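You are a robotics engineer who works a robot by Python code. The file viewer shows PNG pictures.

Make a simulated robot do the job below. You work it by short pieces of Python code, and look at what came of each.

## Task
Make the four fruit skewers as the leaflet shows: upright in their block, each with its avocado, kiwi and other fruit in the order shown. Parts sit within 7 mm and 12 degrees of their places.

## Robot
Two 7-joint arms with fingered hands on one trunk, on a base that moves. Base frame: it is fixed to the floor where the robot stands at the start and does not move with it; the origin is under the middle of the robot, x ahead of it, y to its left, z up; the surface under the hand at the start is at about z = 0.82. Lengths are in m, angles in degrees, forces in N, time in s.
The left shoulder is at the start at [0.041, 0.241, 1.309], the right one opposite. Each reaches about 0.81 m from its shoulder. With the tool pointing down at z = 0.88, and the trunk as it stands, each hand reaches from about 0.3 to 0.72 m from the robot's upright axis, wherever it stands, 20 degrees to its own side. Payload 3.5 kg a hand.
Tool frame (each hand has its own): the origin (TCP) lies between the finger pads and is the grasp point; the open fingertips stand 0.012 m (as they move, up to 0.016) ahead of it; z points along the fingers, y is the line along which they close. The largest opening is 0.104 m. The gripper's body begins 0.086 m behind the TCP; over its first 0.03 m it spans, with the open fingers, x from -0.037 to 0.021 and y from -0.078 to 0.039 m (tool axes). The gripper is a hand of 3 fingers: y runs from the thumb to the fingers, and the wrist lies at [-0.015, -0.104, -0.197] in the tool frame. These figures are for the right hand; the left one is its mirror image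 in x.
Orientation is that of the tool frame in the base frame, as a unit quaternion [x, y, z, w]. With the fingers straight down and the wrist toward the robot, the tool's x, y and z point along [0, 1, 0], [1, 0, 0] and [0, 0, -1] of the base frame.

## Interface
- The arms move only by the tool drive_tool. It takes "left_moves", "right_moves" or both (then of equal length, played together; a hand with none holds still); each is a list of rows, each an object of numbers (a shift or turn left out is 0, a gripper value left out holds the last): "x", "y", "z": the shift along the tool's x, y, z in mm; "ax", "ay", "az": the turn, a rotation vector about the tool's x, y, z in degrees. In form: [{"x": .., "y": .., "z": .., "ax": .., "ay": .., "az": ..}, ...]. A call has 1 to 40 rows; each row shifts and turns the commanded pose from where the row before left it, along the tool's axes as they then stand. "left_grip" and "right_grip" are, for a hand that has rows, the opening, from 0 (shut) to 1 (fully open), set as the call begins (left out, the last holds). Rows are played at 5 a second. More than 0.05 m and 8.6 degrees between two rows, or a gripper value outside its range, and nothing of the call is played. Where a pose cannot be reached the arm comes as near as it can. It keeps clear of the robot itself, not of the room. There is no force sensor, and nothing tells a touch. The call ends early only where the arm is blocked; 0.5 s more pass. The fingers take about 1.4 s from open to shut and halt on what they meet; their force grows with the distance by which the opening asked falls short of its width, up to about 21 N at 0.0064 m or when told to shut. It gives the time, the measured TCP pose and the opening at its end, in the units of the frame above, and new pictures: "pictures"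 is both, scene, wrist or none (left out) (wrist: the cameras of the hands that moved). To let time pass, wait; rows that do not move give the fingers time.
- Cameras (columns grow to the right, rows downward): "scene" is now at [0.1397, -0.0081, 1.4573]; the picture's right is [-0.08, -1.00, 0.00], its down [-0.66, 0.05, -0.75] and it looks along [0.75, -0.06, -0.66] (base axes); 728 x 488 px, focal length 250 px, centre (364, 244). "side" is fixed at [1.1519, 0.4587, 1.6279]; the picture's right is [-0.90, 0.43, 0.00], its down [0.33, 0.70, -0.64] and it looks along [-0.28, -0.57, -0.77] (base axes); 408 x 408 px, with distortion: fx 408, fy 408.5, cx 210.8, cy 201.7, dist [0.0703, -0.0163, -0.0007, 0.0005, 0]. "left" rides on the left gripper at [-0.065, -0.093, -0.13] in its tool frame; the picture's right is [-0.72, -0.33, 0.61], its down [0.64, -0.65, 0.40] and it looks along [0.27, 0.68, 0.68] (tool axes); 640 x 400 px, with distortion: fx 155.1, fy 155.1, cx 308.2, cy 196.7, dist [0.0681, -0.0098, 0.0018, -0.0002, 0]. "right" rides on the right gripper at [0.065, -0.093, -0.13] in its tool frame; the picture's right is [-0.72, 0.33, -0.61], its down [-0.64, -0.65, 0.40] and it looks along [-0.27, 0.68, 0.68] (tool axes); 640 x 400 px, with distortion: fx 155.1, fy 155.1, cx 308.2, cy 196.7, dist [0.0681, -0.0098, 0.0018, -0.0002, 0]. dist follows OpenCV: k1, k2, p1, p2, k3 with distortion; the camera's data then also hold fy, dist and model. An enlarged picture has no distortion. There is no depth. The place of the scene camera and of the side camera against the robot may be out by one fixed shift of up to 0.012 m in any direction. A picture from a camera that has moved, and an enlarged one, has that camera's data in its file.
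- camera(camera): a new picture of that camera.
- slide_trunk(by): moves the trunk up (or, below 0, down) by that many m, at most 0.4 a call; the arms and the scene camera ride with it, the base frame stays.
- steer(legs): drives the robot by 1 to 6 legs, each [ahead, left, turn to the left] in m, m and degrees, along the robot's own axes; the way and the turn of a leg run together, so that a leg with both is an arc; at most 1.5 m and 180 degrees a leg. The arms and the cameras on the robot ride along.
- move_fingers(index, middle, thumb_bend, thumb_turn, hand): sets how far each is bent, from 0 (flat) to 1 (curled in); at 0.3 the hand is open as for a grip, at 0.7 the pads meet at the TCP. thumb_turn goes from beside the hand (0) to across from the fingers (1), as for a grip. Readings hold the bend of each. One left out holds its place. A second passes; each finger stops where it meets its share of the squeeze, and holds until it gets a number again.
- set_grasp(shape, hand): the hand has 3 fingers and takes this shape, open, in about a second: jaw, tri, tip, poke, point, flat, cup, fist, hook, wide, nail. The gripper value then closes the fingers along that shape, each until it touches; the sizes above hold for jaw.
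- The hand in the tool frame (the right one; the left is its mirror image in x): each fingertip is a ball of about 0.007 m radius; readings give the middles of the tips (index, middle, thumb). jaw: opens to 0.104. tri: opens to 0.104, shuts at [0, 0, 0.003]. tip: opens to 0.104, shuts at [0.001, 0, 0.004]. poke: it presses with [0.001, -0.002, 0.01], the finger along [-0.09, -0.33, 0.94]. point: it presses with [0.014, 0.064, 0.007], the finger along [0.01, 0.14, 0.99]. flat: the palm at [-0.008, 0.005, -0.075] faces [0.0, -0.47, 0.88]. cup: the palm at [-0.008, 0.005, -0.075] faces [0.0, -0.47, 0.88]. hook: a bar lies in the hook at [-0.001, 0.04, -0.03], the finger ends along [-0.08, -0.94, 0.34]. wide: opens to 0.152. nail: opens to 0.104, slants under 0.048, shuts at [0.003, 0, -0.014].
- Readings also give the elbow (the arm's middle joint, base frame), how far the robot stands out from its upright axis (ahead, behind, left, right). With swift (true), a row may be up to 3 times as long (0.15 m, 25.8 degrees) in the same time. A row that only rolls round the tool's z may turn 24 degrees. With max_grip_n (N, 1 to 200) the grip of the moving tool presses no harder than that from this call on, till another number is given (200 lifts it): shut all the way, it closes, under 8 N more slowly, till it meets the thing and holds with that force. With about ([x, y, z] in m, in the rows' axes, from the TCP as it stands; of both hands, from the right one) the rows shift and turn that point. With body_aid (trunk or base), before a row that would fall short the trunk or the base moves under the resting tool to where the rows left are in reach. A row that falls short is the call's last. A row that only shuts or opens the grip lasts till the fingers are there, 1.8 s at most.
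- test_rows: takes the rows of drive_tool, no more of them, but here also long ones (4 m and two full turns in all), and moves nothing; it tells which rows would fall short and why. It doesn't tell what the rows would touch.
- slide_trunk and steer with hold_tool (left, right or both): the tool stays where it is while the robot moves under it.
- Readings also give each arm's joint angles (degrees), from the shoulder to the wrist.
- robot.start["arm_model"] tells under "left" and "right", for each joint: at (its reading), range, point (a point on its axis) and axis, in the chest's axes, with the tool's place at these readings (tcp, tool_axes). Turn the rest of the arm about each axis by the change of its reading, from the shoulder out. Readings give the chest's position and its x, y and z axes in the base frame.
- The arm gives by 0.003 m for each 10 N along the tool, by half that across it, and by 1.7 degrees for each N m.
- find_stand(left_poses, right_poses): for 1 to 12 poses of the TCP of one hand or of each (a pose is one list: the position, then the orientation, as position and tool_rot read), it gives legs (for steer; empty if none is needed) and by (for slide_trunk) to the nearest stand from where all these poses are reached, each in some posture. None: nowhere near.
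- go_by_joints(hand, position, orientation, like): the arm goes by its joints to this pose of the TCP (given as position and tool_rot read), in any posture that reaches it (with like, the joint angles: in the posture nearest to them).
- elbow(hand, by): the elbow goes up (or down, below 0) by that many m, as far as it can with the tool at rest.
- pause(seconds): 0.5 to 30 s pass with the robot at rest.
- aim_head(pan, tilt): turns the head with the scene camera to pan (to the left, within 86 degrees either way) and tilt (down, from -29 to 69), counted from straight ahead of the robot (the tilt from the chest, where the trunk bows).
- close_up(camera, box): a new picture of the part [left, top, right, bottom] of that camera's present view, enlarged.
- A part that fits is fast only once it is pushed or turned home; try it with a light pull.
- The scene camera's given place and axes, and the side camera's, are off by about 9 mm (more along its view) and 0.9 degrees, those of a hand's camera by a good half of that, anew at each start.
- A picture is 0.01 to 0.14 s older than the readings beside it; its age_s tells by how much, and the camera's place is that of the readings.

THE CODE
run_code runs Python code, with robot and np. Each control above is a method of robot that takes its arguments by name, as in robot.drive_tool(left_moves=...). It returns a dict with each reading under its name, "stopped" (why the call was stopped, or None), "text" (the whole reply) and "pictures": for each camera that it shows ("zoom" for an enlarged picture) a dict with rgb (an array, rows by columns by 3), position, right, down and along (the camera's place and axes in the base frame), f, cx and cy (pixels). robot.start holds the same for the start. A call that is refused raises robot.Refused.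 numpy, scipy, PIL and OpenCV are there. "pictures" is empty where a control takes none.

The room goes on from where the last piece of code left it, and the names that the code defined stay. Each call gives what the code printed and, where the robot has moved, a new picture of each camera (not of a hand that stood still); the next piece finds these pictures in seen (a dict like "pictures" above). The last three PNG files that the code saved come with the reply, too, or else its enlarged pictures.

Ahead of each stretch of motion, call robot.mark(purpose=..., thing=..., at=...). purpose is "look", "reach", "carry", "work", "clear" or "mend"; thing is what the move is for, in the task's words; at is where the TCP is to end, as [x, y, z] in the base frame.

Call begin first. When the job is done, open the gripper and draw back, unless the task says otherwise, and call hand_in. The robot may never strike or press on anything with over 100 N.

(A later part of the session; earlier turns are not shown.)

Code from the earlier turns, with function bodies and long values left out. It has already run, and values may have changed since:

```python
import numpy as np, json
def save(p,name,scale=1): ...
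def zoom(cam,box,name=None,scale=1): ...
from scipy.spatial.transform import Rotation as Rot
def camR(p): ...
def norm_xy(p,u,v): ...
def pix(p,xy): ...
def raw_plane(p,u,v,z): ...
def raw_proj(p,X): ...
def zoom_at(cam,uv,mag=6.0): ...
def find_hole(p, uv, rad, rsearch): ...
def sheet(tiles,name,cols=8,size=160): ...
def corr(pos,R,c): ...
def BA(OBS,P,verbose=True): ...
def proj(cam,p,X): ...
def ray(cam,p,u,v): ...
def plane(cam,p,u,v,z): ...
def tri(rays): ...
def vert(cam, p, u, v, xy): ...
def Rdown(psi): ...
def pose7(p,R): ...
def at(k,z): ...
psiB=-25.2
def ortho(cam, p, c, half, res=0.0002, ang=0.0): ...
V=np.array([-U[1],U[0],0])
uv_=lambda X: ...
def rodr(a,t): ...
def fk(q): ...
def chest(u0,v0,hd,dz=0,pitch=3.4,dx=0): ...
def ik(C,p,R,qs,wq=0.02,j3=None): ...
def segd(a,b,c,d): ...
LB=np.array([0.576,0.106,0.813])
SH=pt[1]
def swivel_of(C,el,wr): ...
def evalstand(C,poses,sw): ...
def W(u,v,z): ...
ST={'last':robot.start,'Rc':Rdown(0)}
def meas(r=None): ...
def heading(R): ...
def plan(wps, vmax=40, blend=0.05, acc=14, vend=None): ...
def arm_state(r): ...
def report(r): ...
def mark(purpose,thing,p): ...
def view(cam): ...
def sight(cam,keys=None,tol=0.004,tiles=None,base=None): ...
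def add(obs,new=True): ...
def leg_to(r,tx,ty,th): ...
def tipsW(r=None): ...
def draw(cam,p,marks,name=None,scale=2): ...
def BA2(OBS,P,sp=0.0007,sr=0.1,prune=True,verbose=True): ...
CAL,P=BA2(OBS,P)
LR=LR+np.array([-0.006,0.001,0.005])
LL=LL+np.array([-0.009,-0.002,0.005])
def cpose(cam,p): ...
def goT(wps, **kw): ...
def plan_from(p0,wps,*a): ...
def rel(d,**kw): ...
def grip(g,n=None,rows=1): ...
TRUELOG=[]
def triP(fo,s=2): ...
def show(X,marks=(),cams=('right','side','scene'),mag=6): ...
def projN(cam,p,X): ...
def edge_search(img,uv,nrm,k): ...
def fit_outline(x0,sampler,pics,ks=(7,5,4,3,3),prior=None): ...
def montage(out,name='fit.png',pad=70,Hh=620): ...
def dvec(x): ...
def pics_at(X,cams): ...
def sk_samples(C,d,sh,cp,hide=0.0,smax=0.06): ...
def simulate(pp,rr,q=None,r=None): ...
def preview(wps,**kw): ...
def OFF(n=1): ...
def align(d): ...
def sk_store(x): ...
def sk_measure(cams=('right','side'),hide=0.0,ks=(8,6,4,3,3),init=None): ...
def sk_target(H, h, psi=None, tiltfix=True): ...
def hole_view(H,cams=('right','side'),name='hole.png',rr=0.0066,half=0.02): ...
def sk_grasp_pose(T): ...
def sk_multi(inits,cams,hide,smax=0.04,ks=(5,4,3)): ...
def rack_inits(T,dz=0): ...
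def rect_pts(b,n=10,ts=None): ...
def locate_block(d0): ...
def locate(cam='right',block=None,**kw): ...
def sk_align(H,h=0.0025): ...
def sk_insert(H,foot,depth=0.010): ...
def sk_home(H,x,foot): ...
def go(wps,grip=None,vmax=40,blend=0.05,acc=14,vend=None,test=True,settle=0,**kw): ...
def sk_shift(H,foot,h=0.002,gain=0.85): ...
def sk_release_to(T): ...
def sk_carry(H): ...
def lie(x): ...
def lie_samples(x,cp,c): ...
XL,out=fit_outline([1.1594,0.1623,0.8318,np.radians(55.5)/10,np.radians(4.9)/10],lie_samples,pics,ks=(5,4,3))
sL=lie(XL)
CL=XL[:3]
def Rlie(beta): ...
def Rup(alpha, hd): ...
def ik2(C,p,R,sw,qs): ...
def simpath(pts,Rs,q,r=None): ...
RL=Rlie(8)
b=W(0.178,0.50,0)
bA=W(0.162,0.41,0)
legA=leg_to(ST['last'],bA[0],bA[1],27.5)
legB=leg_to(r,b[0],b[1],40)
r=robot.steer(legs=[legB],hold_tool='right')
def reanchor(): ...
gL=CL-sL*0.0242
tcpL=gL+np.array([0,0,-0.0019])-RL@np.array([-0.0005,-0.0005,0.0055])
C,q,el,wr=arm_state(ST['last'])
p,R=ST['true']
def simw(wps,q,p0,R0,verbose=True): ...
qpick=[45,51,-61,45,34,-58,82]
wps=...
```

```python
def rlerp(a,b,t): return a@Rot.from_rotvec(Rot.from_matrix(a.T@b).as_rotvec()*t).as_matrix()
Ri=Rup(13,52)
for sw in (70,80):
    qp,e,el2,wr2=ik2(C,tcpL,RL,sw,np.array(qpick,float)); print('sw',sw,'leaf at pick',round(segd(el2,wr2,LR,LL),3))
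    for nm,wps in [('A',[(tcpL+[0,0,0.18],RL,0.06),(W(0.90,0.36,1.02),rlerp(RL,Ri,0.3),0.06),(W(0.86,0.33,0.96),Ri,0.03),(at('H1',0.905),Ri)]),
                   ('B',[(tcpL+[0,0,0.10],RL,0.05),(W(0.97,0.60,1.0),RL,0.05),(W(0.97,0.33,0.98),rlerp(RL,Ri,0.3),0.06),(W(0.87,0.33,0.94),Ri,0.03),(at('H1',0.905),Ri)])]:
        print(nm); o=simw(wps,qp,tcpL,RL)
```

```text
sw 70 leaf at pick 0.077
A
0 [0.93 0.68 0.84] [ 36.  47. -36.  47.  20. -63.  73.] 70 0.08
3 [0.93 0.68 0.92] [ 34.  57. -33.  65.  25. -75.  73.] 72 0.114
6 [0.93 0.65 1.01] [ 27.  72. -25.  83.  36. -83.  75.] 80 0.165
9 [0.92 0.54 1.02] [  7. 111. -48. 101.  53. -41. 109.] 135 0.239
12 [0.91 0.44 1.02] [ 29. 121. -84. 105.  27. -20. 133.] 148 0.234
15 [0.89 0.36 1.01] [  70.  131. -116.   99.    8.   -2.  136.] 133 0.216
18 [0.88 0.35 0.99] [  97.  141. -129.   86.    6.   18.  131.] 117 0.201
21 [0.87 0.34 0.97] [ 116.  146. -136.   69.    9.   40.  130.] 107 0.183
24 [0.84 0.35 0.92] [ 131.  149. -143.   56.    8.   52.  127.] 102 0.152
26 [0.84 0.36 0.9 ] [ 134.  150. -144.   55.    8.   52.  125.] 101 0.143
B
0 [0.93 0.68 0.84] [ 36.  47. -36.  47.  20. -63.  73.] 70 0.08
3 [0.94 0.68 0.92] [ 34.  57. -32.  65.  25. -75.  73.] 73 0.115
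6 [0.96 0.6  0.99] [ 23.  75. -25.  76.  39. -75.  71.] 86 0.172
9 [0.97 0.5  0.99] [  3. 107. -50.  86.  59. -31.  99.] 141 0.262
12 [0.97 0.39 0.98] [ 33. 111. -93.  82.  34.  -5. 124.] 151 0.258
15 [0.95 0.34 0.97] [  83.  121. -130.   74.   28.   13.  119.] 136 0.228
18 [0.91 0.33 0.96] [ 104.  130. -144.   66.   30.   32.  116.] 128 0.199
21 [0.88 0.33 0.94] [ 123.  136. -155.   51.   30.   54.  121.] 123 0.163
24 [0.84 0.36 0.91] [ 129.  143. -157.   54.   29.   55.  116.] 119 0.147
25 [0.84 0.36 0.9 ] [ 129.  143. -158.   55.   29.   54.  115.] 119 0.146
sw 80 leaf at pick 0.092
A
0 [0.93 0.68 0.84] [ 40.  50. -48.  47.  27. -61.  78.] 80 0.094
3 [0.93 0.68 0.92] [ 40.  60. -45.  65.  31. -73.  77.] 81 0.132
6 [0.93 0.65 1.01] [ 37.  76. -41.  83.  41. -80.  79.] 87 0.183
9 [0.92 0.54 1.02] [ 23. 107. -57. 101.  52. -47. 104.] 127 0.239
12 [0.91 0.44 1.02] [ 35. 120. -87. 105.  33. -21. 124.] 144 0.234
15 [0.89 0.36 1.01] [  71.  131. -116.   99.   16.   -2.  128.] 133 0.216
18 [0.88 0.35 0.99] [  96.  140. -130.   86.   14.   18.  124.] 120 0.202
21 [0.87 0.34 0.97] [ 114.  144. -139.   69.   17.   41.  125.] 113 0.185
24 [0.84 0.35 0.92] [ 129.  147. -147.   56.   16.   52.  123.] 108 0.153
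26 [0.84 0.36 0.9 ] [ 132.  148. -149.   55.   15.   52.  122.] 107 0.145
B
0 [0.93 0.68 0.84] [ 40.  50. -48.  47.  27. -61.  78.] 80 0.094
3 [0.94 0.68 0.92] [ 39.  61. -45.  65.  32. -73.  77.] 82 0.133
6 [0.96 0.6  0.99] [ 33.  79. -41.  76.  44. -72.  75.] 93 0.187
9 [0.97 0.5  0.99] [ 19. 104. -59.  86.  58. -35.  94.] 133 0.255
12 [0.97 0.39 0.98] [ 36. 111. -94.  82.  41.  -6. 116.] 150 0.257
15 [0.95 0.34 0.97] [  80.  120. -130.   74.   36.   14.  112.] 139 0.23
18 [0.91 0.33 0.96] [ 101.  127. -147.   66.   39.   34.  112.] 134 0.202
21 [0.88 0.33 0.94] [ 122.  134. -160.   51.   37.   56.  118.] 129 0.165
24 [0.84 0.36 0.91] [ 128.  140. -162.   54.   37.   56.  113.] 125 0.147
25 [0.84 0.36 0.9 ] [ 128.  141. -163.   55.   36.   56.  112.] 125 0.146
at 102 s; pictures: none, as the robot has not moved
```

```python
def fake(C,q): return {'chest position':C[0],'chest axes':C[1].T,'right_joint angles':q}
def simw(wps,q,p0,R0,C=None,step=3):
    old=ST['Rc']; ST['Rc']=R0
    try: rows,_,pp,rr=plan_from(np.array(p0),wps,36,0.05,10,None)
    finally: ST['Rc']=old
    o=simulate(pp,rr,q=q,r=None if C is None else fake(C,q))
    if step:
        for i in list(range(0,len(o),step))+[len(o)-1]: print(i,uv_(pp[i+1]).round(2),o[i][0].round(0),round(o[i][1]),round(o[i][2],3))
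    return o
qp,e,el2,wr2=ik2(C,tcpL,RL,80,np.array(qpick,float))
o=simw([(tcpL+[0,0,0.205],RL)],qp,tcpL,RL,step=0); qh=o[-1][0]; print(qh.round(0),o[-1][1:])
for v0 in (0.19,):
    C2=chest(0.183,v0,39.8); ph=tcpL+[0,0,0.205]+(v0-0.5034)*V
    for hd in (61,50,40):
        Ri=Rup(13,hd); print('v0',v0,'hd',hd)
        o=simw([(W(0.87,0.32,0.98),rlerp(RL,Ri,0.7),0.04),(at('H1',0.93),Ri,0.02),(at('H1',0.885),Ri)],qh,ph,RL,C=C2)
poses=[('H4lo',at('H4',0.925),Rdown(psiB)),('H4hi',at('H4',1.02),Rdown(psiB)),('H3lo',at('H3',0.925),Rdown(psiB)),('H1lo',at('H1',0.925),Rdown(psiB)),
('A3',at('A3',0.833),Rdown(-56.3)),('A2',at('A2',0.833),Rdown(-11.6)),('R1',at('R1',0.833),Rdown(-3.8)),('K2',at('K2',0.833),Rdown(-35)),('K1',at('K1',0.833),Rdown(-35)),('R2',at('R2',0.833),Rdown(-53.7)),('A6',at('A6',0.833),Rdown(-41)),('B1',at('B1',0.833),Rdown(-30)),('B2',at('B2',0.833),Rdown(0)),('B2hi',at('B2',0.88),Rdown(0)),('K6',at('K6',0.833),Rdown(-20))]
evalstand(chest(0.183,0.19,39.8,-0.02),poses,60)
```

```text
[ 48.  69. -41.  78.  37. -88.  72.] (np.float64(77.00042798580687), np.float64(0.17300131591068266))
v0 0.19 hd 61
0 [0.93 0.37 1.04] [ 45.  72. -40.  81.  39. -86.  75.] 80 0.255
3 [0.92 0.35 1.02] [ 28.  88. -41.  94.  48. -63.  95.] 100 0.256
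6 [0.89 0.34 1.  ] [ 24. 101. -60. 104.  25. -32. 141.] 125 0.244
9 [0.87 0.33 0.98] [ 42.  99. -92. 103. -38. -31. 208.] 136 0.254
12 [0.85 0.35 0.94] [  38.   83. -102.   91.  -63.  -57.  242.] 148 0.257
15 [0.84 0.36 0.89] [  32.   69. -104.   73.  -65.  -66.  253.] 154 0.254
16 [0.84 0.36 0.88] [  32.   68. -104.   72.  -65.  -66.  254.] 154 0.253
v0 0.19 hd 50
0 [0.93 0.37 1.04] [ 45.  72. -40.  81.  39. -87.  75.] 80 0.254
3 [0.92 0.35 1.02] [ 28.  87. -41.  95.  46. -66.  98.] 99 0.25
6 [0.89 0.34 1.  ] [ 22. 100. -58. 106.  22. -40. 146.] 124 0.226
9 [0.87 0.33 0.98] [ 28.  98. -79. 107. -26. -42. 201.] 137 0.226
12 [0.85 0.35 0.94] [ 24.  82. -86.  97. -49. -62. 230.] 142 0.224
15 [0.84 0.36 0.89] [ 22.  68. -87.  80. -55. -67. 240.] 142 0.235
16 [0.84 0.36 0.88] [ 21.  67. -87.  79. -55. -67. 240.] 142 0.236
v0 0.19 hd 40
0 [0.93 0.37 1.04] [ 45.  72. -40.  81.  39. -87.  75.] 80 0.254
3 [0.92 0.35 1.02] [ 29.  86. -41.  96.  43. -68. 101.] 99 0.244
6 [0.89 0.34 1.  ] [ 21.  99. -55. 108.  20. -47. 149.] 122 0.21
9 [0.87 0.33 0.98] [ 20.  96. -71. 110. -17. -52. 196.] 134 0.199
12 [0.85 0.35 0.94] [ 17.  79. -75. 100. -38. -69. 221.] 134 0.191
15 [0.84 0.36 0.89] [ 16.  66. -76.  84. -46. -72. 230.] 130 0.202
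16 [0.84 0.36 0.88] [ 16.  65. -76.  83. -46. -72. 230.] 130 0.204
shoulder [0.4206 0.1421 1.2898]
H4lo   err   0.0 q [ 51.  39. -44.  65.  19. -82.  80.] sw 60 d 0.521 elbow [0.66 0.26 1.14] leaf 0.096
H4hi   err   0.0 q [ 59.  44. -44.  74.  24. -94.  77.] sw 60 d 0.499 elbow [0.68 0.26 1.18] leaf 0.141
H3lo   err   0.0 q [ 37.  47. -32.  81.  18. -86.  79.] sw 60 d 0.478 elbow [0.67 0.2  1.12] leaf 0.112
H1lo   err   0.0 q [  1.  52.   2. 103.  17. -86.  73.] sw 60 d 0.408 elbow [0.65 0.08 1.1 ] leaf 0.142
A3     err   0.0 q [  8.  51.   6.  58.  14. -68.  79.] sw 60 d 0.535 elbow [0.66 0.1  1.1 ] leaf 0.246
A2     err   0.0 q [-17.  46.  35.  65.  42. -44.  12.] sw 60 d 0.521 elbow [0.62 0.02 1.1 ] leaf 0.306
R1     err   0.0 q [-26.  47.  56.  42.  78. -44. -43.] sw 60 d 0.562 elbow [ 0.61 -0.02  1.12] leaf 0.323
K2     err   0.0 q [-22.  43.  41.  70.  25. -51.  41.] sw 60 d 0.509 elbow [ 0.6  -0.    1.09] leaf 0.315
K1     err   0.0 q [-34.  30.  57.  79.  31. -49.  28.] sw 60 d 0.484 elbow [ 0.53 -0.05  1.08] leaf 0.336
R2     err   0.0 q [-45.  -9.  48. 127.  -2. -64.  59.] sw 60 d 0.311 elbow [ 0.32 -0.04  1.07] leaf 0.295
A6     err   0.0 q [-40. -20.  66. 123.  20. -51.  20.] sw 60 d 0.327 elbow [ 0.28 -0.01  1.07] leaf 0.343
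B1     err   0.0 q [-55. -23.  51. 128.  21. -40.  20.] sw 83 d 0.308 elbow [ 0.24 -0.04  1.12] leaf 0.343
B2     err   0.0 q [-53.  -3.  20. 136.  -4. -49.  33.] sw 60 d 0.271 elbow [ 0.33 -0.08  1.1 ] leaf 0.23
B2hi   err   7.9 q [-54.  -3.  23. 144.   0. -55.  30.] sw 59 d 0.235 elbow [ 0.33 -0.08  1.11] leaf 0.234
K6     err   0.0 q [-47.  -7.  39. 130.   6. -53.  33.] sw 60 d 0.296 elbow [ 0.32 -0.05  1.08] leaf 0.265
at 102 s; pictures: none, as the robot has not moved
```

```python
def longrows(wps,p0=None,R0=None):
    p=ST['pc'] if p0 is None else p0; R=ST['Rc'] if R0 is None else R0; rows=[]
    for w in wps:
        d=R.T@(np.array(w[0])-p)*1000; a_=np.degrees(Rot.from_matrix(R.T@w[1]).as_rotvec())
        rows.append(dict(zip(['x','y','z','ax','ay','az'],[round(float(v),2) for v in np.r_[d,a_]]))); p,R=np.array(w[0]),w[1]
    return rows
for al,hd in ((13,61),(13,52),(13,42),(25,52)):
    Ri=Rup(al,hd)
    wps=[(tcpL+[0,0,0.1],RL),(tcpL,RL),(tcpL+[0,0,0.19],RL),(W(0.90,0.36,1.02),rlerp(RL,Ri,0.3)),(W(0.86,0.33,0.96),Ri),(at('H1',0.905),Ri),(at('H1',0.882),Ri)]
    print(al,hd,robot.test_rows(right_moves=longrows(wps))['text'])
```

```text
13 61 every row is in reach
right fingertips at the last pose, as now bent (base frame): [[0.929, -0.092, 0.89], [0.927, -0.095, 0.872], [0.892, -0.074, 0.881]]
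13 52 every row is in reach
right fingertips at the last pose, as now bent (base frame): [[0.928, -0.095, 0.89], [0.925, -0.098, 0.872], [0.894, -0.072, 0.881]]
13 42 every row is in reach
right fingertips at the last pose, as now bent (base frame): [[0.926, -0.098, 0.89], [0.923, -0.101, 0.872], [0.897, -0.07, 0.881]]
25 52 every row is in reach
right fingertips at the last pose, as now bent (base frame): [[0.929, -0.094, 0.888], [0.924, -0.1, 0.872], [0.894, -0.072, 0.88]]
at 102 s; pictures: scene, side
```

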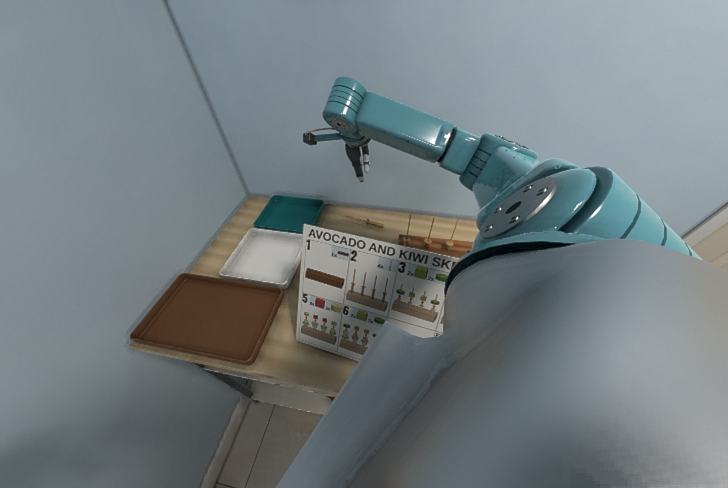

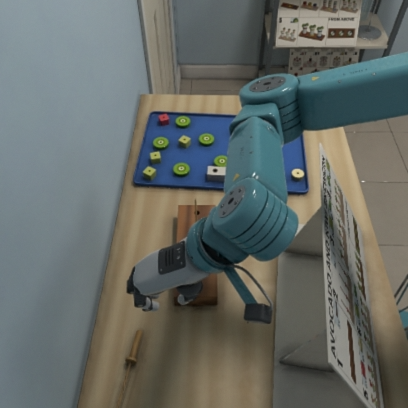

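```python
mark('mend','fallen skewer',tcpL+[0,0,0.03])
r=robot.elbow(hand='right',by=0.05); report(r)
r=go([(tcpL+[0,0,0.13]-OFF(),RL,0.05),(tcpL+[0,0,0.09]-OFF(),RL)],vmax=34,acc=12)
C,q,el,wr=arm_state(r); o=preview([(tcpL,RL)])
if min(x_[2] for x_ in o)>0.078:
    r=go([(tcpL+[0,0,0.025]-OFF(),RL)],vmax=25,acc=10,settle=1)
    p,R=locate(block=True)
    pics={c:zoom_at(c,proj(c,view(c),CL-sL*0.01),6) for c in ('side','right')}
    XL2,out=fit_outline(XL,lie_samples,pics,ks=(7,5,4,3)); montage(out); print(XL2[:3],np.degrees(XL2[3:]*10),[(o[0],o[3],o[4]) for o in out])
```

```text
t 103.1 stopped None p [1.0795 0.1994 1.0838] hd -23.6 rot err [-0.06  0.02 -0.04] w 0.0264
   q [ 51.4  76.5 -46.1 102.5  43.8 -97.   78.6] sw 81 leaf 0.212 tips [[0.0088, 0.0198, 0.0039], [-0.0093, 0.0199, 0.004], [-0.0003, -0.0214, 0.0024]] chest z 1.3093
t 105.0 stopped None p [1.1464 0.1421 0.9235] hd -33.0 rot err [-0.11  0.03  0.06] w 0.0264
   q [ 42.8  62.4 -49.7  66.3  33.8 -73.4  78.7] sw 84 leaf 0.147 tips [[0.0088, 0.0198, 0.0039], [-0.0093, 0.0199, 0.004], [-0.0003, -0.0214, 0.0024]] chest z 1.3093
end q [ 42.  51. -52.  46.  29. -59.  79.] sw 84 min leaf 0.095 limit margin 43
t 106.5 stopped None p [1.1481 0.1425 0.8565] hd -33.0 rot err [-0.11  0.03  0.06] w 0.0264
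   q [ 41.1  54.  -50.7  52.7  29.7 -64.1  79.1] sw 83 leaf 0.110 tips [[0.0088, 0.0198, 0.0039], [-0.0093, 0.0199, 0.004], [-0.0003, -0.0214, 0.0024]] chest z 1.3093
locate+block holes 0 edges 31 / 31 [-1.4  -0.09  0.  ] [0.01 0.   0.03] true [1.148  0.1429 0.8577] true-cmd [0.9 0.6 1.1]
[1.1595 0.1608 0.83  ] [56.462   5.9055] [('side', np.int64(34), 84), ('right', np.int64(42), 84)]
at 107 s; pictures: scene, right, side, fit.png
```

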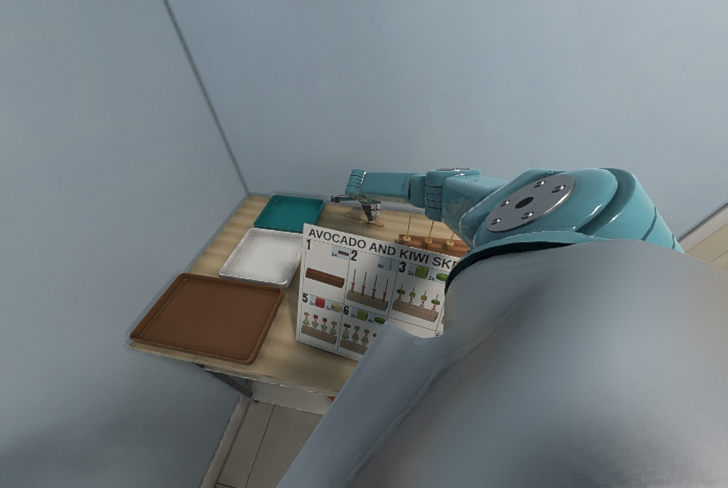

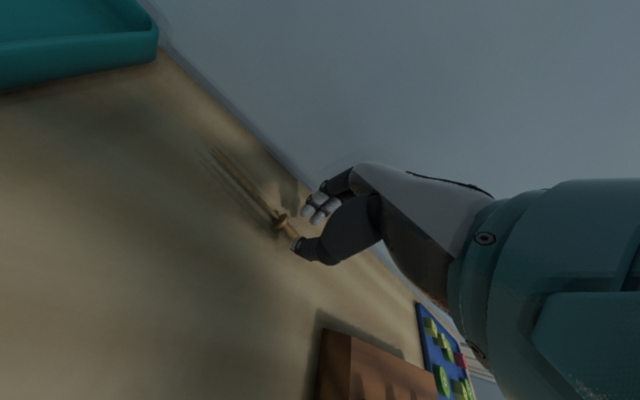

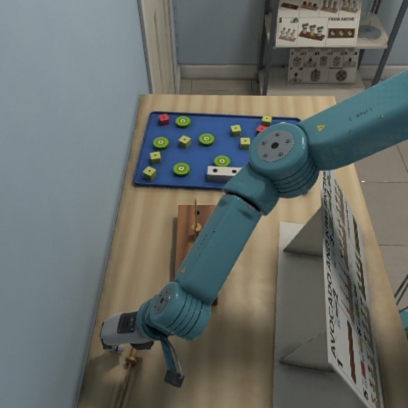

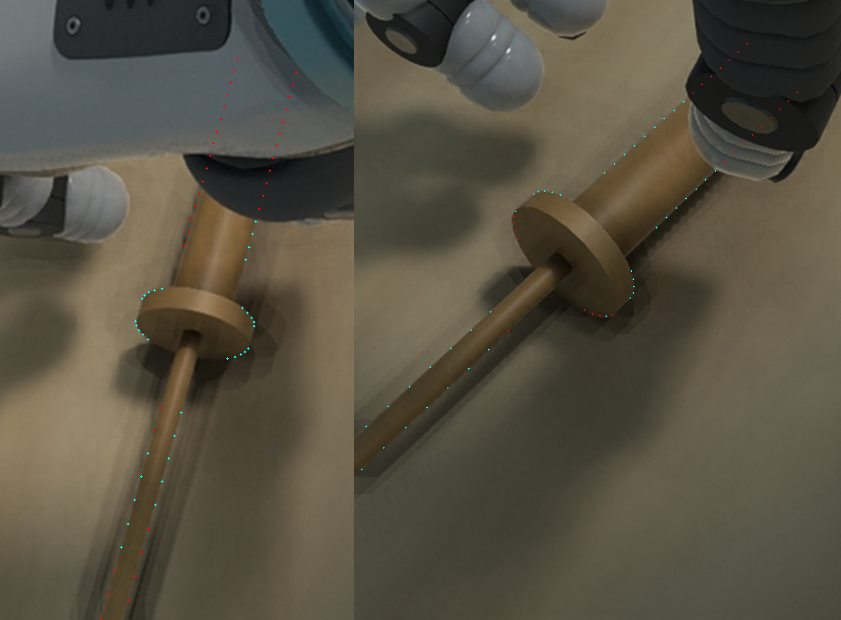

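```python
mark('mend','fallen skewer',tcpL)
r=go([(tcpL-OFF()+[0,0,-0.0002],RL)],vmax=10,acc=5,vend=3,settle=1)
p,R=locate(block=True); print('handle in tool',R.T@(gL-p)*1000)
r=grip(0,n=3)
p,R=locate(block=True); locate('scene',verbose=False)
show(gL,cams=('right','side','scene'))
```

```text
t 107.8 stopped None p [1.1485 0.1411 0.8332] hd -33.0 rot err [-0.05 -0.33  0.08] w 0.0266
   q [ 40.8  50.7 -51.   46.5  28.3 -59.8  79. ] sw 83 leaf 0.096 tips [[0.0081, 0.0194, 0.0041], [-0.0093, 0.0199, 0.004], [-0.0003, -0.0214, 0.0024]] chest z 1.3094
locate+block holes 0 edges 29 / 29 [ 0.03 -0.31  1.14] [-0.   0.   0.1] true [1.1472 0.1418 0.8349] true-cmd [0.8 0.5 4.1]
handle in tool [-0.1977 -0.4937  6.3708]
t 109.2 stopped None p [1.1465 0.1412 0.8336] hd -33.0 rot err [-0.1  -0.23  0.07] w 0.0071
   q [ 40.7  50.8 -50.9  46.8  28.2 -60.   79.3] sw 83 leaf 0.096 tips [[0.0089, 0.0105, 0.0038], [-0.0079, 0.0092, 0.0045], [-0.0001, -0.0142, 0.0024]] chest z 1.3093
locate+block holes 0 edges 30 / 30 [ 0.1  -0.6   1.04] [-0.   -0.    0.07] true [1.1471 0.141  0.8349] true-cmd [ 0.6 -0.4  4.2]
at 109 s; pictures: scene, right, side, right.png, side.png, scene.png
```

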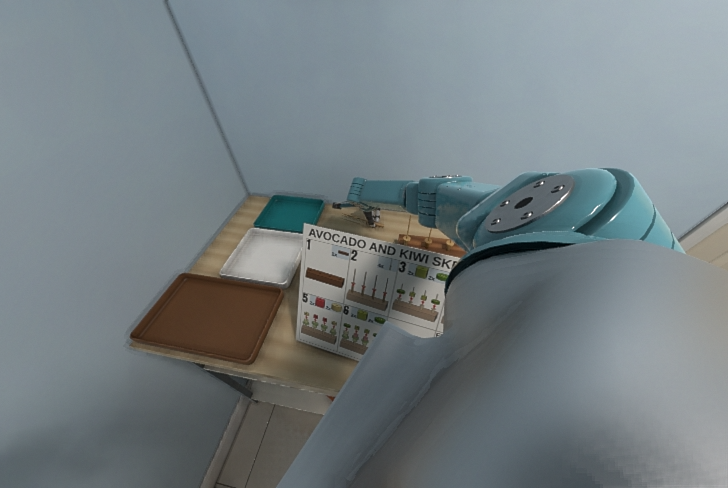

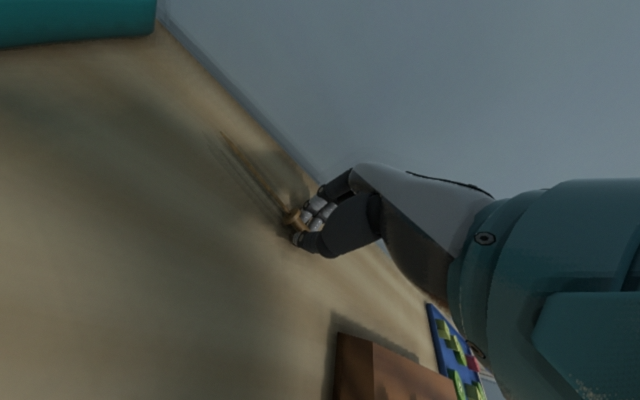

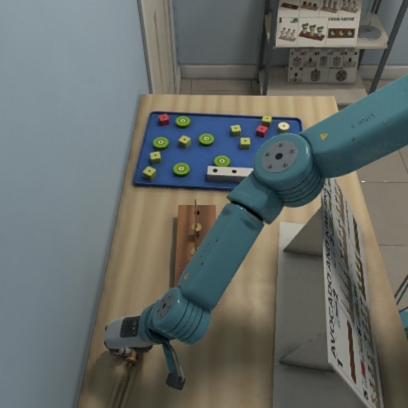

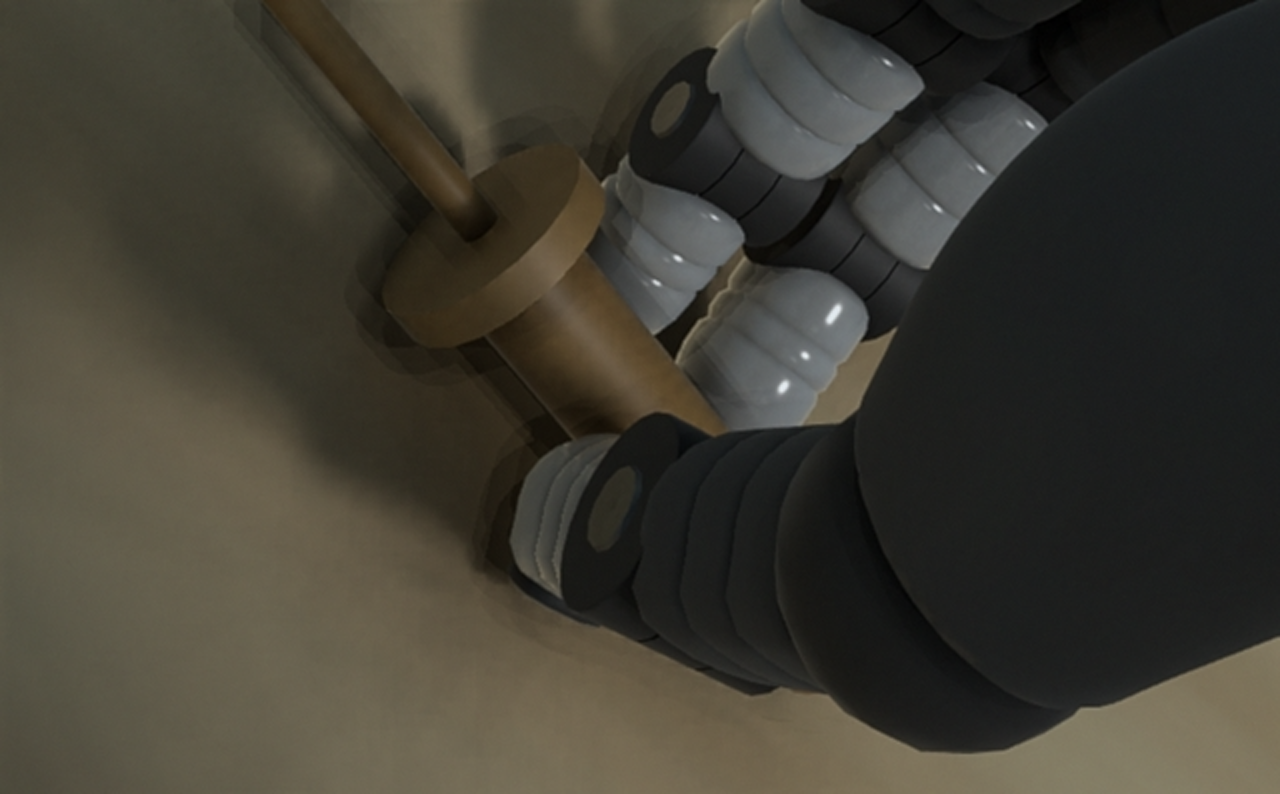

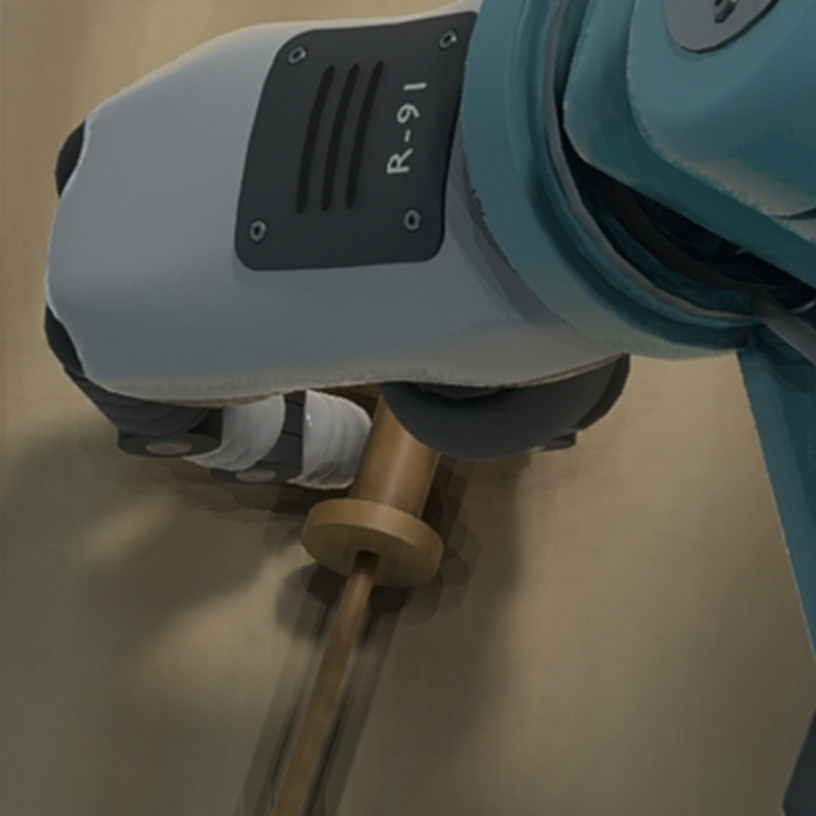

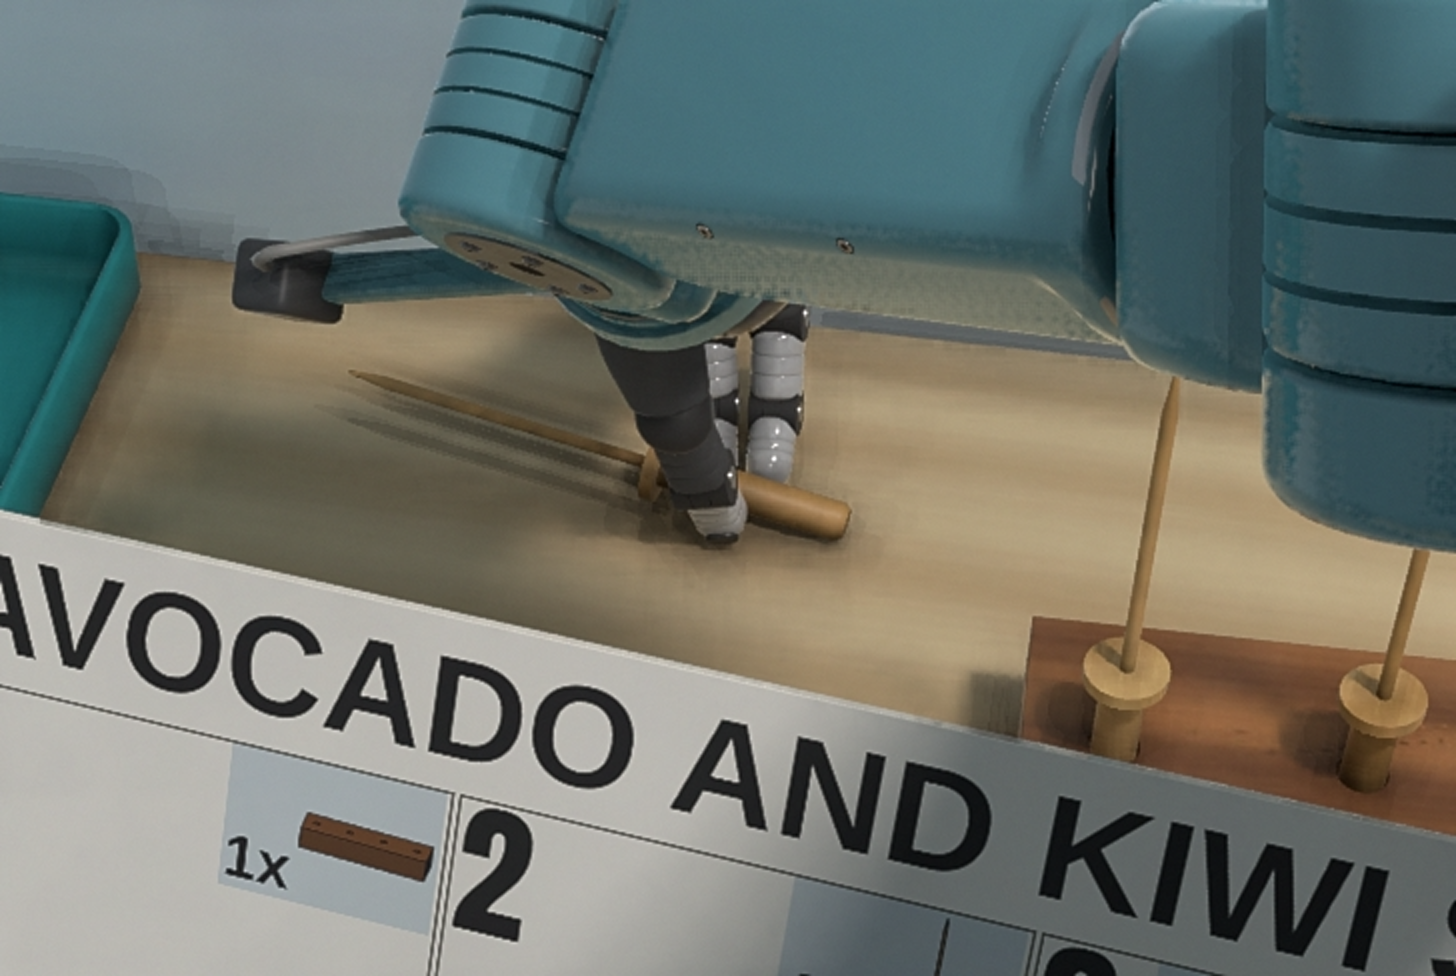

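```python
def gen_samples(C,d,cp,c,h=(-0.055,-0.016),s=(0.015,0.08)):
    w=cp-C; w=w-d*(w@d); w/=np.linalg.norm(w); sv_=np.cross(d,w); X=[];T=[]; fr=(cp-C)@d>0
    for sg in(1,-1):
        for t in np.linspace(h[0],h[1],14): X.append(C+d*t+sg*sv_*0.006); T.append(d)
        for t in np.linspace(s[0],s[1],16): X.append(C+d*t+sg*sv_*0.00195); T.append(d)
        for a_ in np.radians(np.linspace(35,85,6)):
            X.append(C-d*(0.0035 if fr else 0)+0.011*(w*np.cos(a_)+sg*sv_*np.sin(a_))); T.append(-w*np.sin(a_)+sg*sv_*np.cos(a_))
            X.append(C-d*(0 if fr else 0.0035)+0.011*(-w*np.cos(a_)+sg*sv_*np.sin(a_))); T.append(w*np.sin(a_)+sg*sv_*np.cos(a_))
    return np.array(X),np.array(T)
def held_fit(cams,ks=(8,6,4,3),inits=None,hr=None,mag=5):
    p,R=ST['true']; C0=p+R@ST['skC']; d0=R@ST['skd']; e1=np.cross(d0,R[:,1]); e1/=np.linalg.norm(e1); e2=np.cross(d0,e1)
    def dd(x): v=d0+10*x[3]*e1+10*x[4]*e2; return v/np.linalg.norm(v)
    pics={c:zoom_at(c,proj(c,view(c),C0+d0*0.005),mag) for c in cams}; hr=hr or {}
    best=None
    for i0 in (inits or [np.zeros(5)]):
        x,out=fit_outline(np.r_[C0,0,0]+i0,lambda x,cp,c:gen_samples(x[:3],dd(x),cp,c,h=hr.get(c,(-0.057,-0.012))),pics,ks=ks)
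        sc=sum(o[3] for o in out)
        if best is None or sc>best[0]: best=(sc,x,out)
    sc,x,out=best; montage(out); d=dd(x); ST['skC']=R.T@(x[:3]-p); ST['skd']=R.T@d
    at0=ST['skC']-ST['skd']*ST['skC'][0]/ST['skd'][0]
    print('collar',x[:3],'dir',d,[(o[0],int(o[3]),o[4]) for o in out]); print('   in tool: collar',(ST['skC']*1000).round(1),'dir',ST['skd'],'axis at x=0',(at0*1000).round(1),'alpha %.1f'%np.degrees(np.arcsin(-ST['skd'][2])))
    return x[:3],d
p,R=ST['true']; ST['skC']=R.T@(CL-p); ST['skd']=R.T@sL
held_fit(('right','side','scene'),hr={'right':(-0.022,-0.008),'side':(-0.018,-0.008),'scene':(-0.057,-0.035)})
tp=ST['pc']+[0,0,0.045]; mark('mend','fallen skewer',tp)
r=go([(tp,RL)],vmax=12,acc=4,settle=1,max_grip_n=2)
p,R=locate(block=True); locate('scene',verbose=False)
held_fit(('right','side','scene'),hr={'right':(-0.022,-0.008),'side':(-0.018,-0.008),'scene':(-0.057,-0.035)})
```

```text
collar [1.1592 0.1612 0.8305] dir [0.5772 0.8097 0.1061] [('right', 48, 84), ('side', 65, 84), ('scene', 44, 84)]
   in tool: collar [24.  -0.9  1.1] dir [ 0.9696  0.0421 -0.2408] axis at x=0 [ 0.  -1.9  7. ] alpha 13.9
t 111.2 stopped None p [1.1483 0.1409 0.8761] hd -33.0 rot err [-0.11  0.04  0.11] w 0.0061
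   q [ 41.5  57.  -51.6  57.1  31.5 -66.5  79.6] sw 85 leaf 0.125 tips [[0.0089, 0.0105, 0.0038], [-0.0074, 0.0078, 0.0037], [0.001, -0.0136, 0.0035]] chest z 1.312
locate+block holes 0 edges 32 / 32 [-0.76 -0.09  1.61] [-0.01  0.01  0.02] true [1.1475 0.1409 0.8779] true-cmd [ 1.1 -0.4  2.1]
collar [1.1605 0.1615 0.8733] dir [0.6016 0.7928 0.0982] [('right', 62, 84), ('side', 76, 84), ('scene', 12, 84)]
   in tool: collar [24.7 -0.3  1.1] dir [ 0.969   0.0731 -0.236 ] axis at x=0 [ 0.  -2.1  7.1] alpha 13.6
at 111 s; pictures: scene, right, side
```

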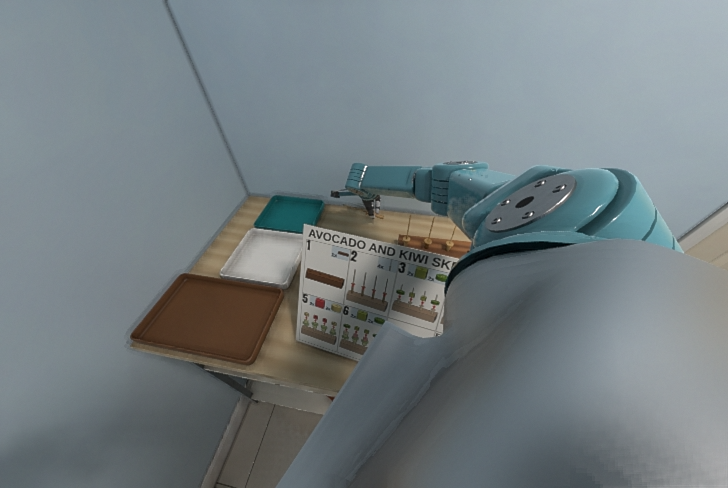

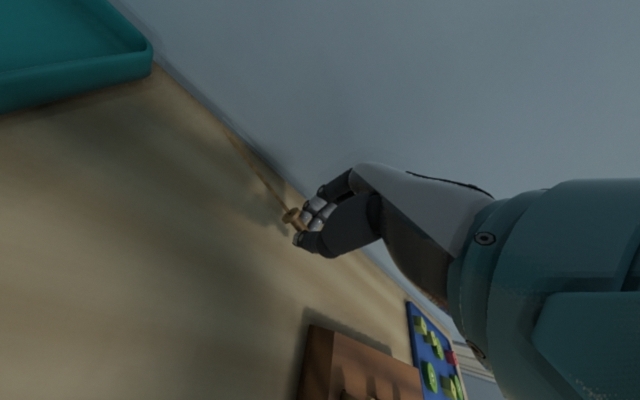

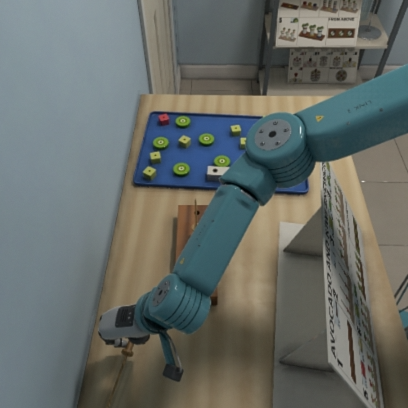

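```python
def leafclear(r):
    C,q,el,wr=arm_state(r); s=C[0]+C[1]@SH
    return [round(v,3) for v in (min(segd(el,wr,LR,LL),segd(el,wr,LR,LB)),min(segd(s,el,LR,LL),segd(s,el,LR,LB)))],uv_(el).round(3),uv_(wr).round(3)
R0_=Rup(13.6,54); Ri=align(R0_@ST['skd'])@R0_
footT=ST['skC']-ST['skd']*0.0599
tp=P['H1']+[0,0,0.012]-Ri@footT
w1=[(np.r_[ST['pc'][:2],1.025],RL,0.06),(W(0.90,0.39,1.03),rlerp(RL,Ri,0.4))]
w2=[(W(0.86,0.34,0.97),Ri,0.03),(tp+[0,0,0.02],Ri,0.015),(tp,Ri)]
print(robot.test_rows(right_moves=longrows(w1+w2+[(tp-[0,0,0.025],Ri)]))['text'][:200])
mark('mend','fallen skewer',w1[-1][0])
r=go(w1,vmax=38,acc=10); print(leafclear(r))
print(robot.test_rows(right_moves=longrows(w2+[(tp-[0,0,0.025],Ri)]))['text'][:200])
o=simw(w2,None,ST['pc'],ST['Rc'])
```

```text
every row is in reach
right fingertips at the last pose, as now bent (base frame): [[0.917, -0.094, 0.891], [0.914, -0.097, 0.874], [0.897, -0.083, 0.882]]
t 114.6 stopped None p [ 0.9769 -0.0952  1.0291] hd -33.3 rot err [-0.29  0.    0.14] w 0.0061
   q [  64.7  129.7 -110.   102.    16.8   -5.5  128.6] sw 133 leaf 0.222 tips [[0.0089, 0.0105, 0.0038], [-0.0074, 0.0078, 0.0037], [0.001, -0.0136, 0.0035]] chest z 1.3116
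([np.float64(0.222), np.float64(0.276)], array([0.593, 0.217, 1.384]), array([0.782, 0.302, 1.195]))
right hand would fall short: row 2, 3, 4 (row 2: joint 2, 3 at its end (1 is at the shoulder); short by 0.006 m and 0.0 degrees; another posture of the arm reaches the last pose; with body_aid the rob
0 [0.9  0.39 1.03] [  67.  131. -112.  101.   16.   -4.  128.] 132 0.221
3 [0.89 0.37 1.01] [  89.  138. -124.   94.   13.   10.  125.] 120 0.2
6 [0.87 0.35 0.99] [ 109.  144. -134.   77.   14.   34.  122.] 111 0.186
9 [0.85 0.35 0.95] [ 126.  147. -143.   58.   14.   54.  122.] 107 0.161
12 [0.84 0.36 0.91] [ 134.  147. -148.   49.   12.   58.  120.] 105 0.14
12 [0.84 0.36 0.91] [ 134.  147. -148.   49.   12.   58.  120.] 105 0.14
at 115 s; pictures: scene, right, side
```

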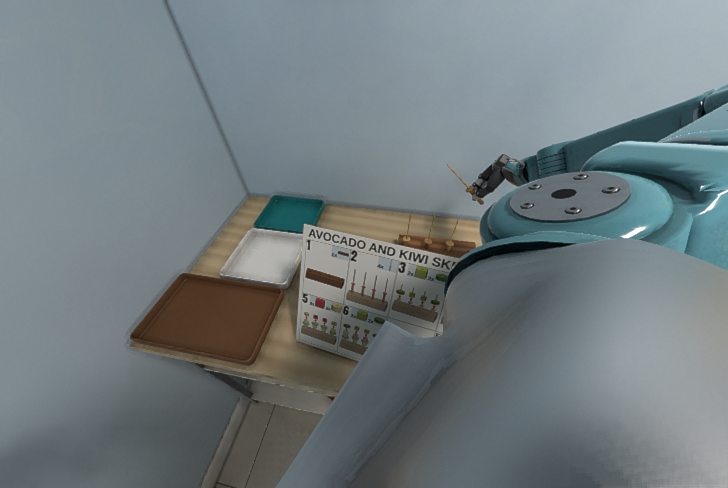

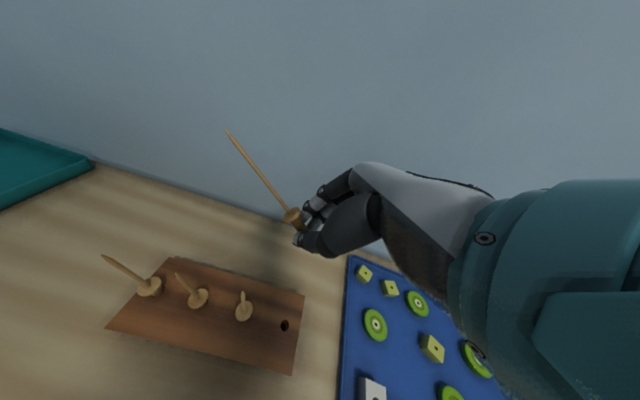

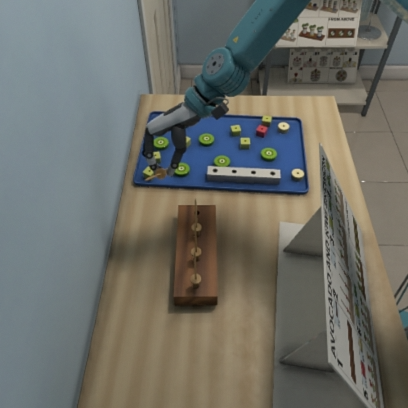

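```python
p,R=locate(block=True)
held_fit(('right','side'),hr={'right':(-0.022,-0.008),'side':(-0.057,-0.035)})
C,qn,el,wr=arm_state(ST['last'])
for v0 in (0.35,0.27,0.19):
    q=qn.copy()
    for t in np.linspace(0,1,25)[1:]:
        Ct=chest(0.183,0.5034+(v0-0.5034)*t,39.8)
        o=simulate([ST['pc'],ST['pc']],[ST['Rc'],ST['Rc']],q=q,r=fake(Ct,q)); q=o[-1][0]
    print('v0',v0,q.round(0),round(o[-1][1]))
    o=simw(w2+[(tp-[0,0,0.025],Ri)],q,ST['pc'],ST['Rc'],C=Ct,step=4)
```

```text
locate+block holes 6 edges 69 / 69 [-0.33 -0.34  0.24] [-0.08  0.    0.03] true [ 0.9765 -0.0952  1.0288] true-cmd [ 0.3 -0.  -1.2]
collar [ 0.9878 -0.0755  1.0404] dir [0.463  0.6166 0.6367] [('right', 65, 84), ('side', 68, 84)]
   in tool: collar [25.5 -0.9 -0.8] dir [ 0.9671  0.0746 -0.2432] axis at x=0 [ 0.  -2.9  5.6] alpha 14.1
v0 0.35 [ 57. 116. -93. 110.  26. -29. 129.] 125
0 [0.9  0.39 1.03] [ 60. 116. -96. 111.  23. -27. 132.] 125 0.224
4 [0.88 0.37 1.  ] [ 108.  133. -132.  105.  -12.   -9.  148.] 104 0.215
8 [0.86 0.35 0.96] [ 139.  158. -135.   85.  -18.   26.  138.] 73 0.228
12 [0.84 0.36 0.88] [ 151.  162. -137.   69.  -20.   36.  128.] 65 0.208
12 [0.84 0.36 0.88] [ 151.  162. -137.   69.  -20.   36.  128.] 65 0.208
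v0 0.27 [ 57. 105. -84. 108.  32. -40. 125.] 116
0 [0.9  0.39 1.03] [ 57. 105. -86. 109.  29. -39. 129.] 117 0.224
4 [0.88 0.37 1.  ] [  87.  111. -128.  107.  -33.  -29.  189.] 123 0.215
8 [0.86 0.35 0.96] [ 126.  121. -171.   90.  -90.  -43.  241.] 121 0.251
12 [0.84 0.36 0.88] [ 148.  129. -189.   74. -101.  -45.  247.] 116 0.252
12 [0.84 0.36 0.88] [ 148.  129. -189.   74. -101.  -45.  247.] 116 0.252
v0 0.19 [ 59.  92. -78. 102.  36. -51. 120.] 106
0 [0.9  0.39 1.03] [ 58.  92. -79. 103.  34. -49. 123.] 107 0.224
4 [0.88 0.37 1.  ] [ 55.  96. -98. 106. -22. -38. 189.] 126 0.215
8 [0.86 0.35 0.96] [  45.   81. -112.   91.  -56.  -69.  241.] 151 0.25
12 [0.84 0.36 0.88] [  38.   65. -113.   75.  -53.  -74.  247.] 158 0.239
12 [0.84 0.36 0.88] [  38.   65. -113.   75.  -53.  -74.  247.] 158 0.239
at 115 s; pictures: fit.png
```

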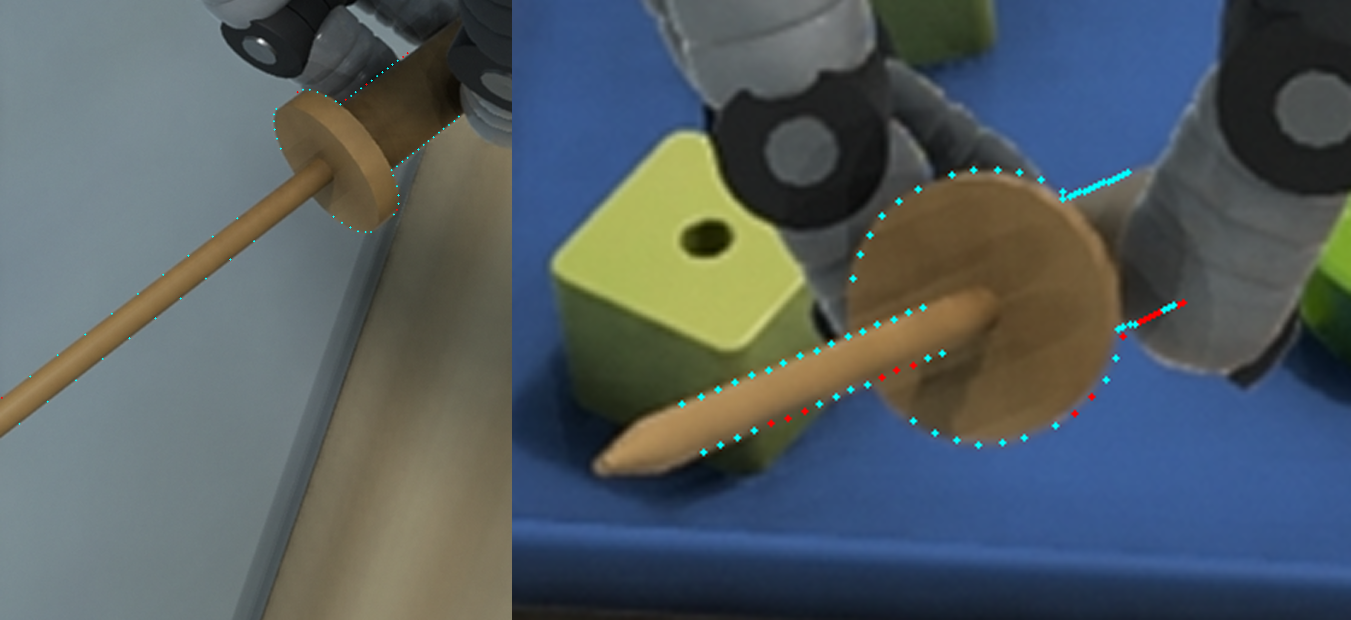

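```python
footT=ST['skC']-ST['skd']*0.0599
for hd in (36,44,50,58,62,66,70):
    R0_=Rup(14,hd); Ri=align(R0_@ST['skd'])@R0_; tp=P['H1']+[0,0,0.012]-Ri@footT
    w2=[(W(0.86,0.34,0.97),Ri,0.03),(tp+[0,0,0.02],Ri,0.015),(tp,Ri)]
    rows=plan_from(ST['pc'],w2+[(tp-[0,0,0.027],Ri)],36,0.05,10,None)[0]
    print(hd,len(rows),robot.test_rows(right_moves=rows)['text'][:420].split('\n')[0])
```

```text
36 14 right hand would fall short: row 10, 11, 12, 13 (row 10: joint 2, 3 at its end (1 is at the shoulder); short by 0.024 m and 2.0 degrees; another posture of the arm reaches the last pose; with body_aid the robot looks for a place from which the rows are in reach)
44 14 right hand would fall short: row 10, 11, 12, 13 (row 10: joint 2, 3 at its end (1 is at the shoulder); short by 0.013 m and 1.0 degrees; another posture of the arm reaches the last pose; with body_aid the robot looks for a place from which the rows are in reach)
50 14 right hand would fall short: row 11, 12, 13 (row 11: joint 2, 3 at its end (1 is at the shoulder); short by 0.027 m and 0.0 degrees; another posture of the arm reaches the last pose; with body_aid the robot looks for a place from which the rows are in reach)
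58 14 every row is in reach
62 14 right hand would fall short: row 13, 14 (row 13: joint 3 at its end (1 is at the shoulder); short by 0.008 m and 0.0 degrees; the last pose is in reach with the trunk moved by -0.1 m; with body_aid the robot looks for a place from which the rows are in reach)
66 14 right hand would fall short: row 12, 13 (row 12: joint 3 at its end (1 is at the shoulder); short by 0.011 m and 0.0 degrees; the last pose is in reach with the trunk moved by -0.15 m; with body_aid the robot looks for a place from which the rows are in reach)
70 14 right hand would fall short: row 11, 12, 13 (row 11: joint 3 at its end (1 is at the shoulder); short by 0.016 m and 0.0 degrees; the last pose is in reach with the trunk moved by -0.15 m; with body_aid the robot looks for a place from which the rows are in reach)
at 115 s; pictures: scene, side
```

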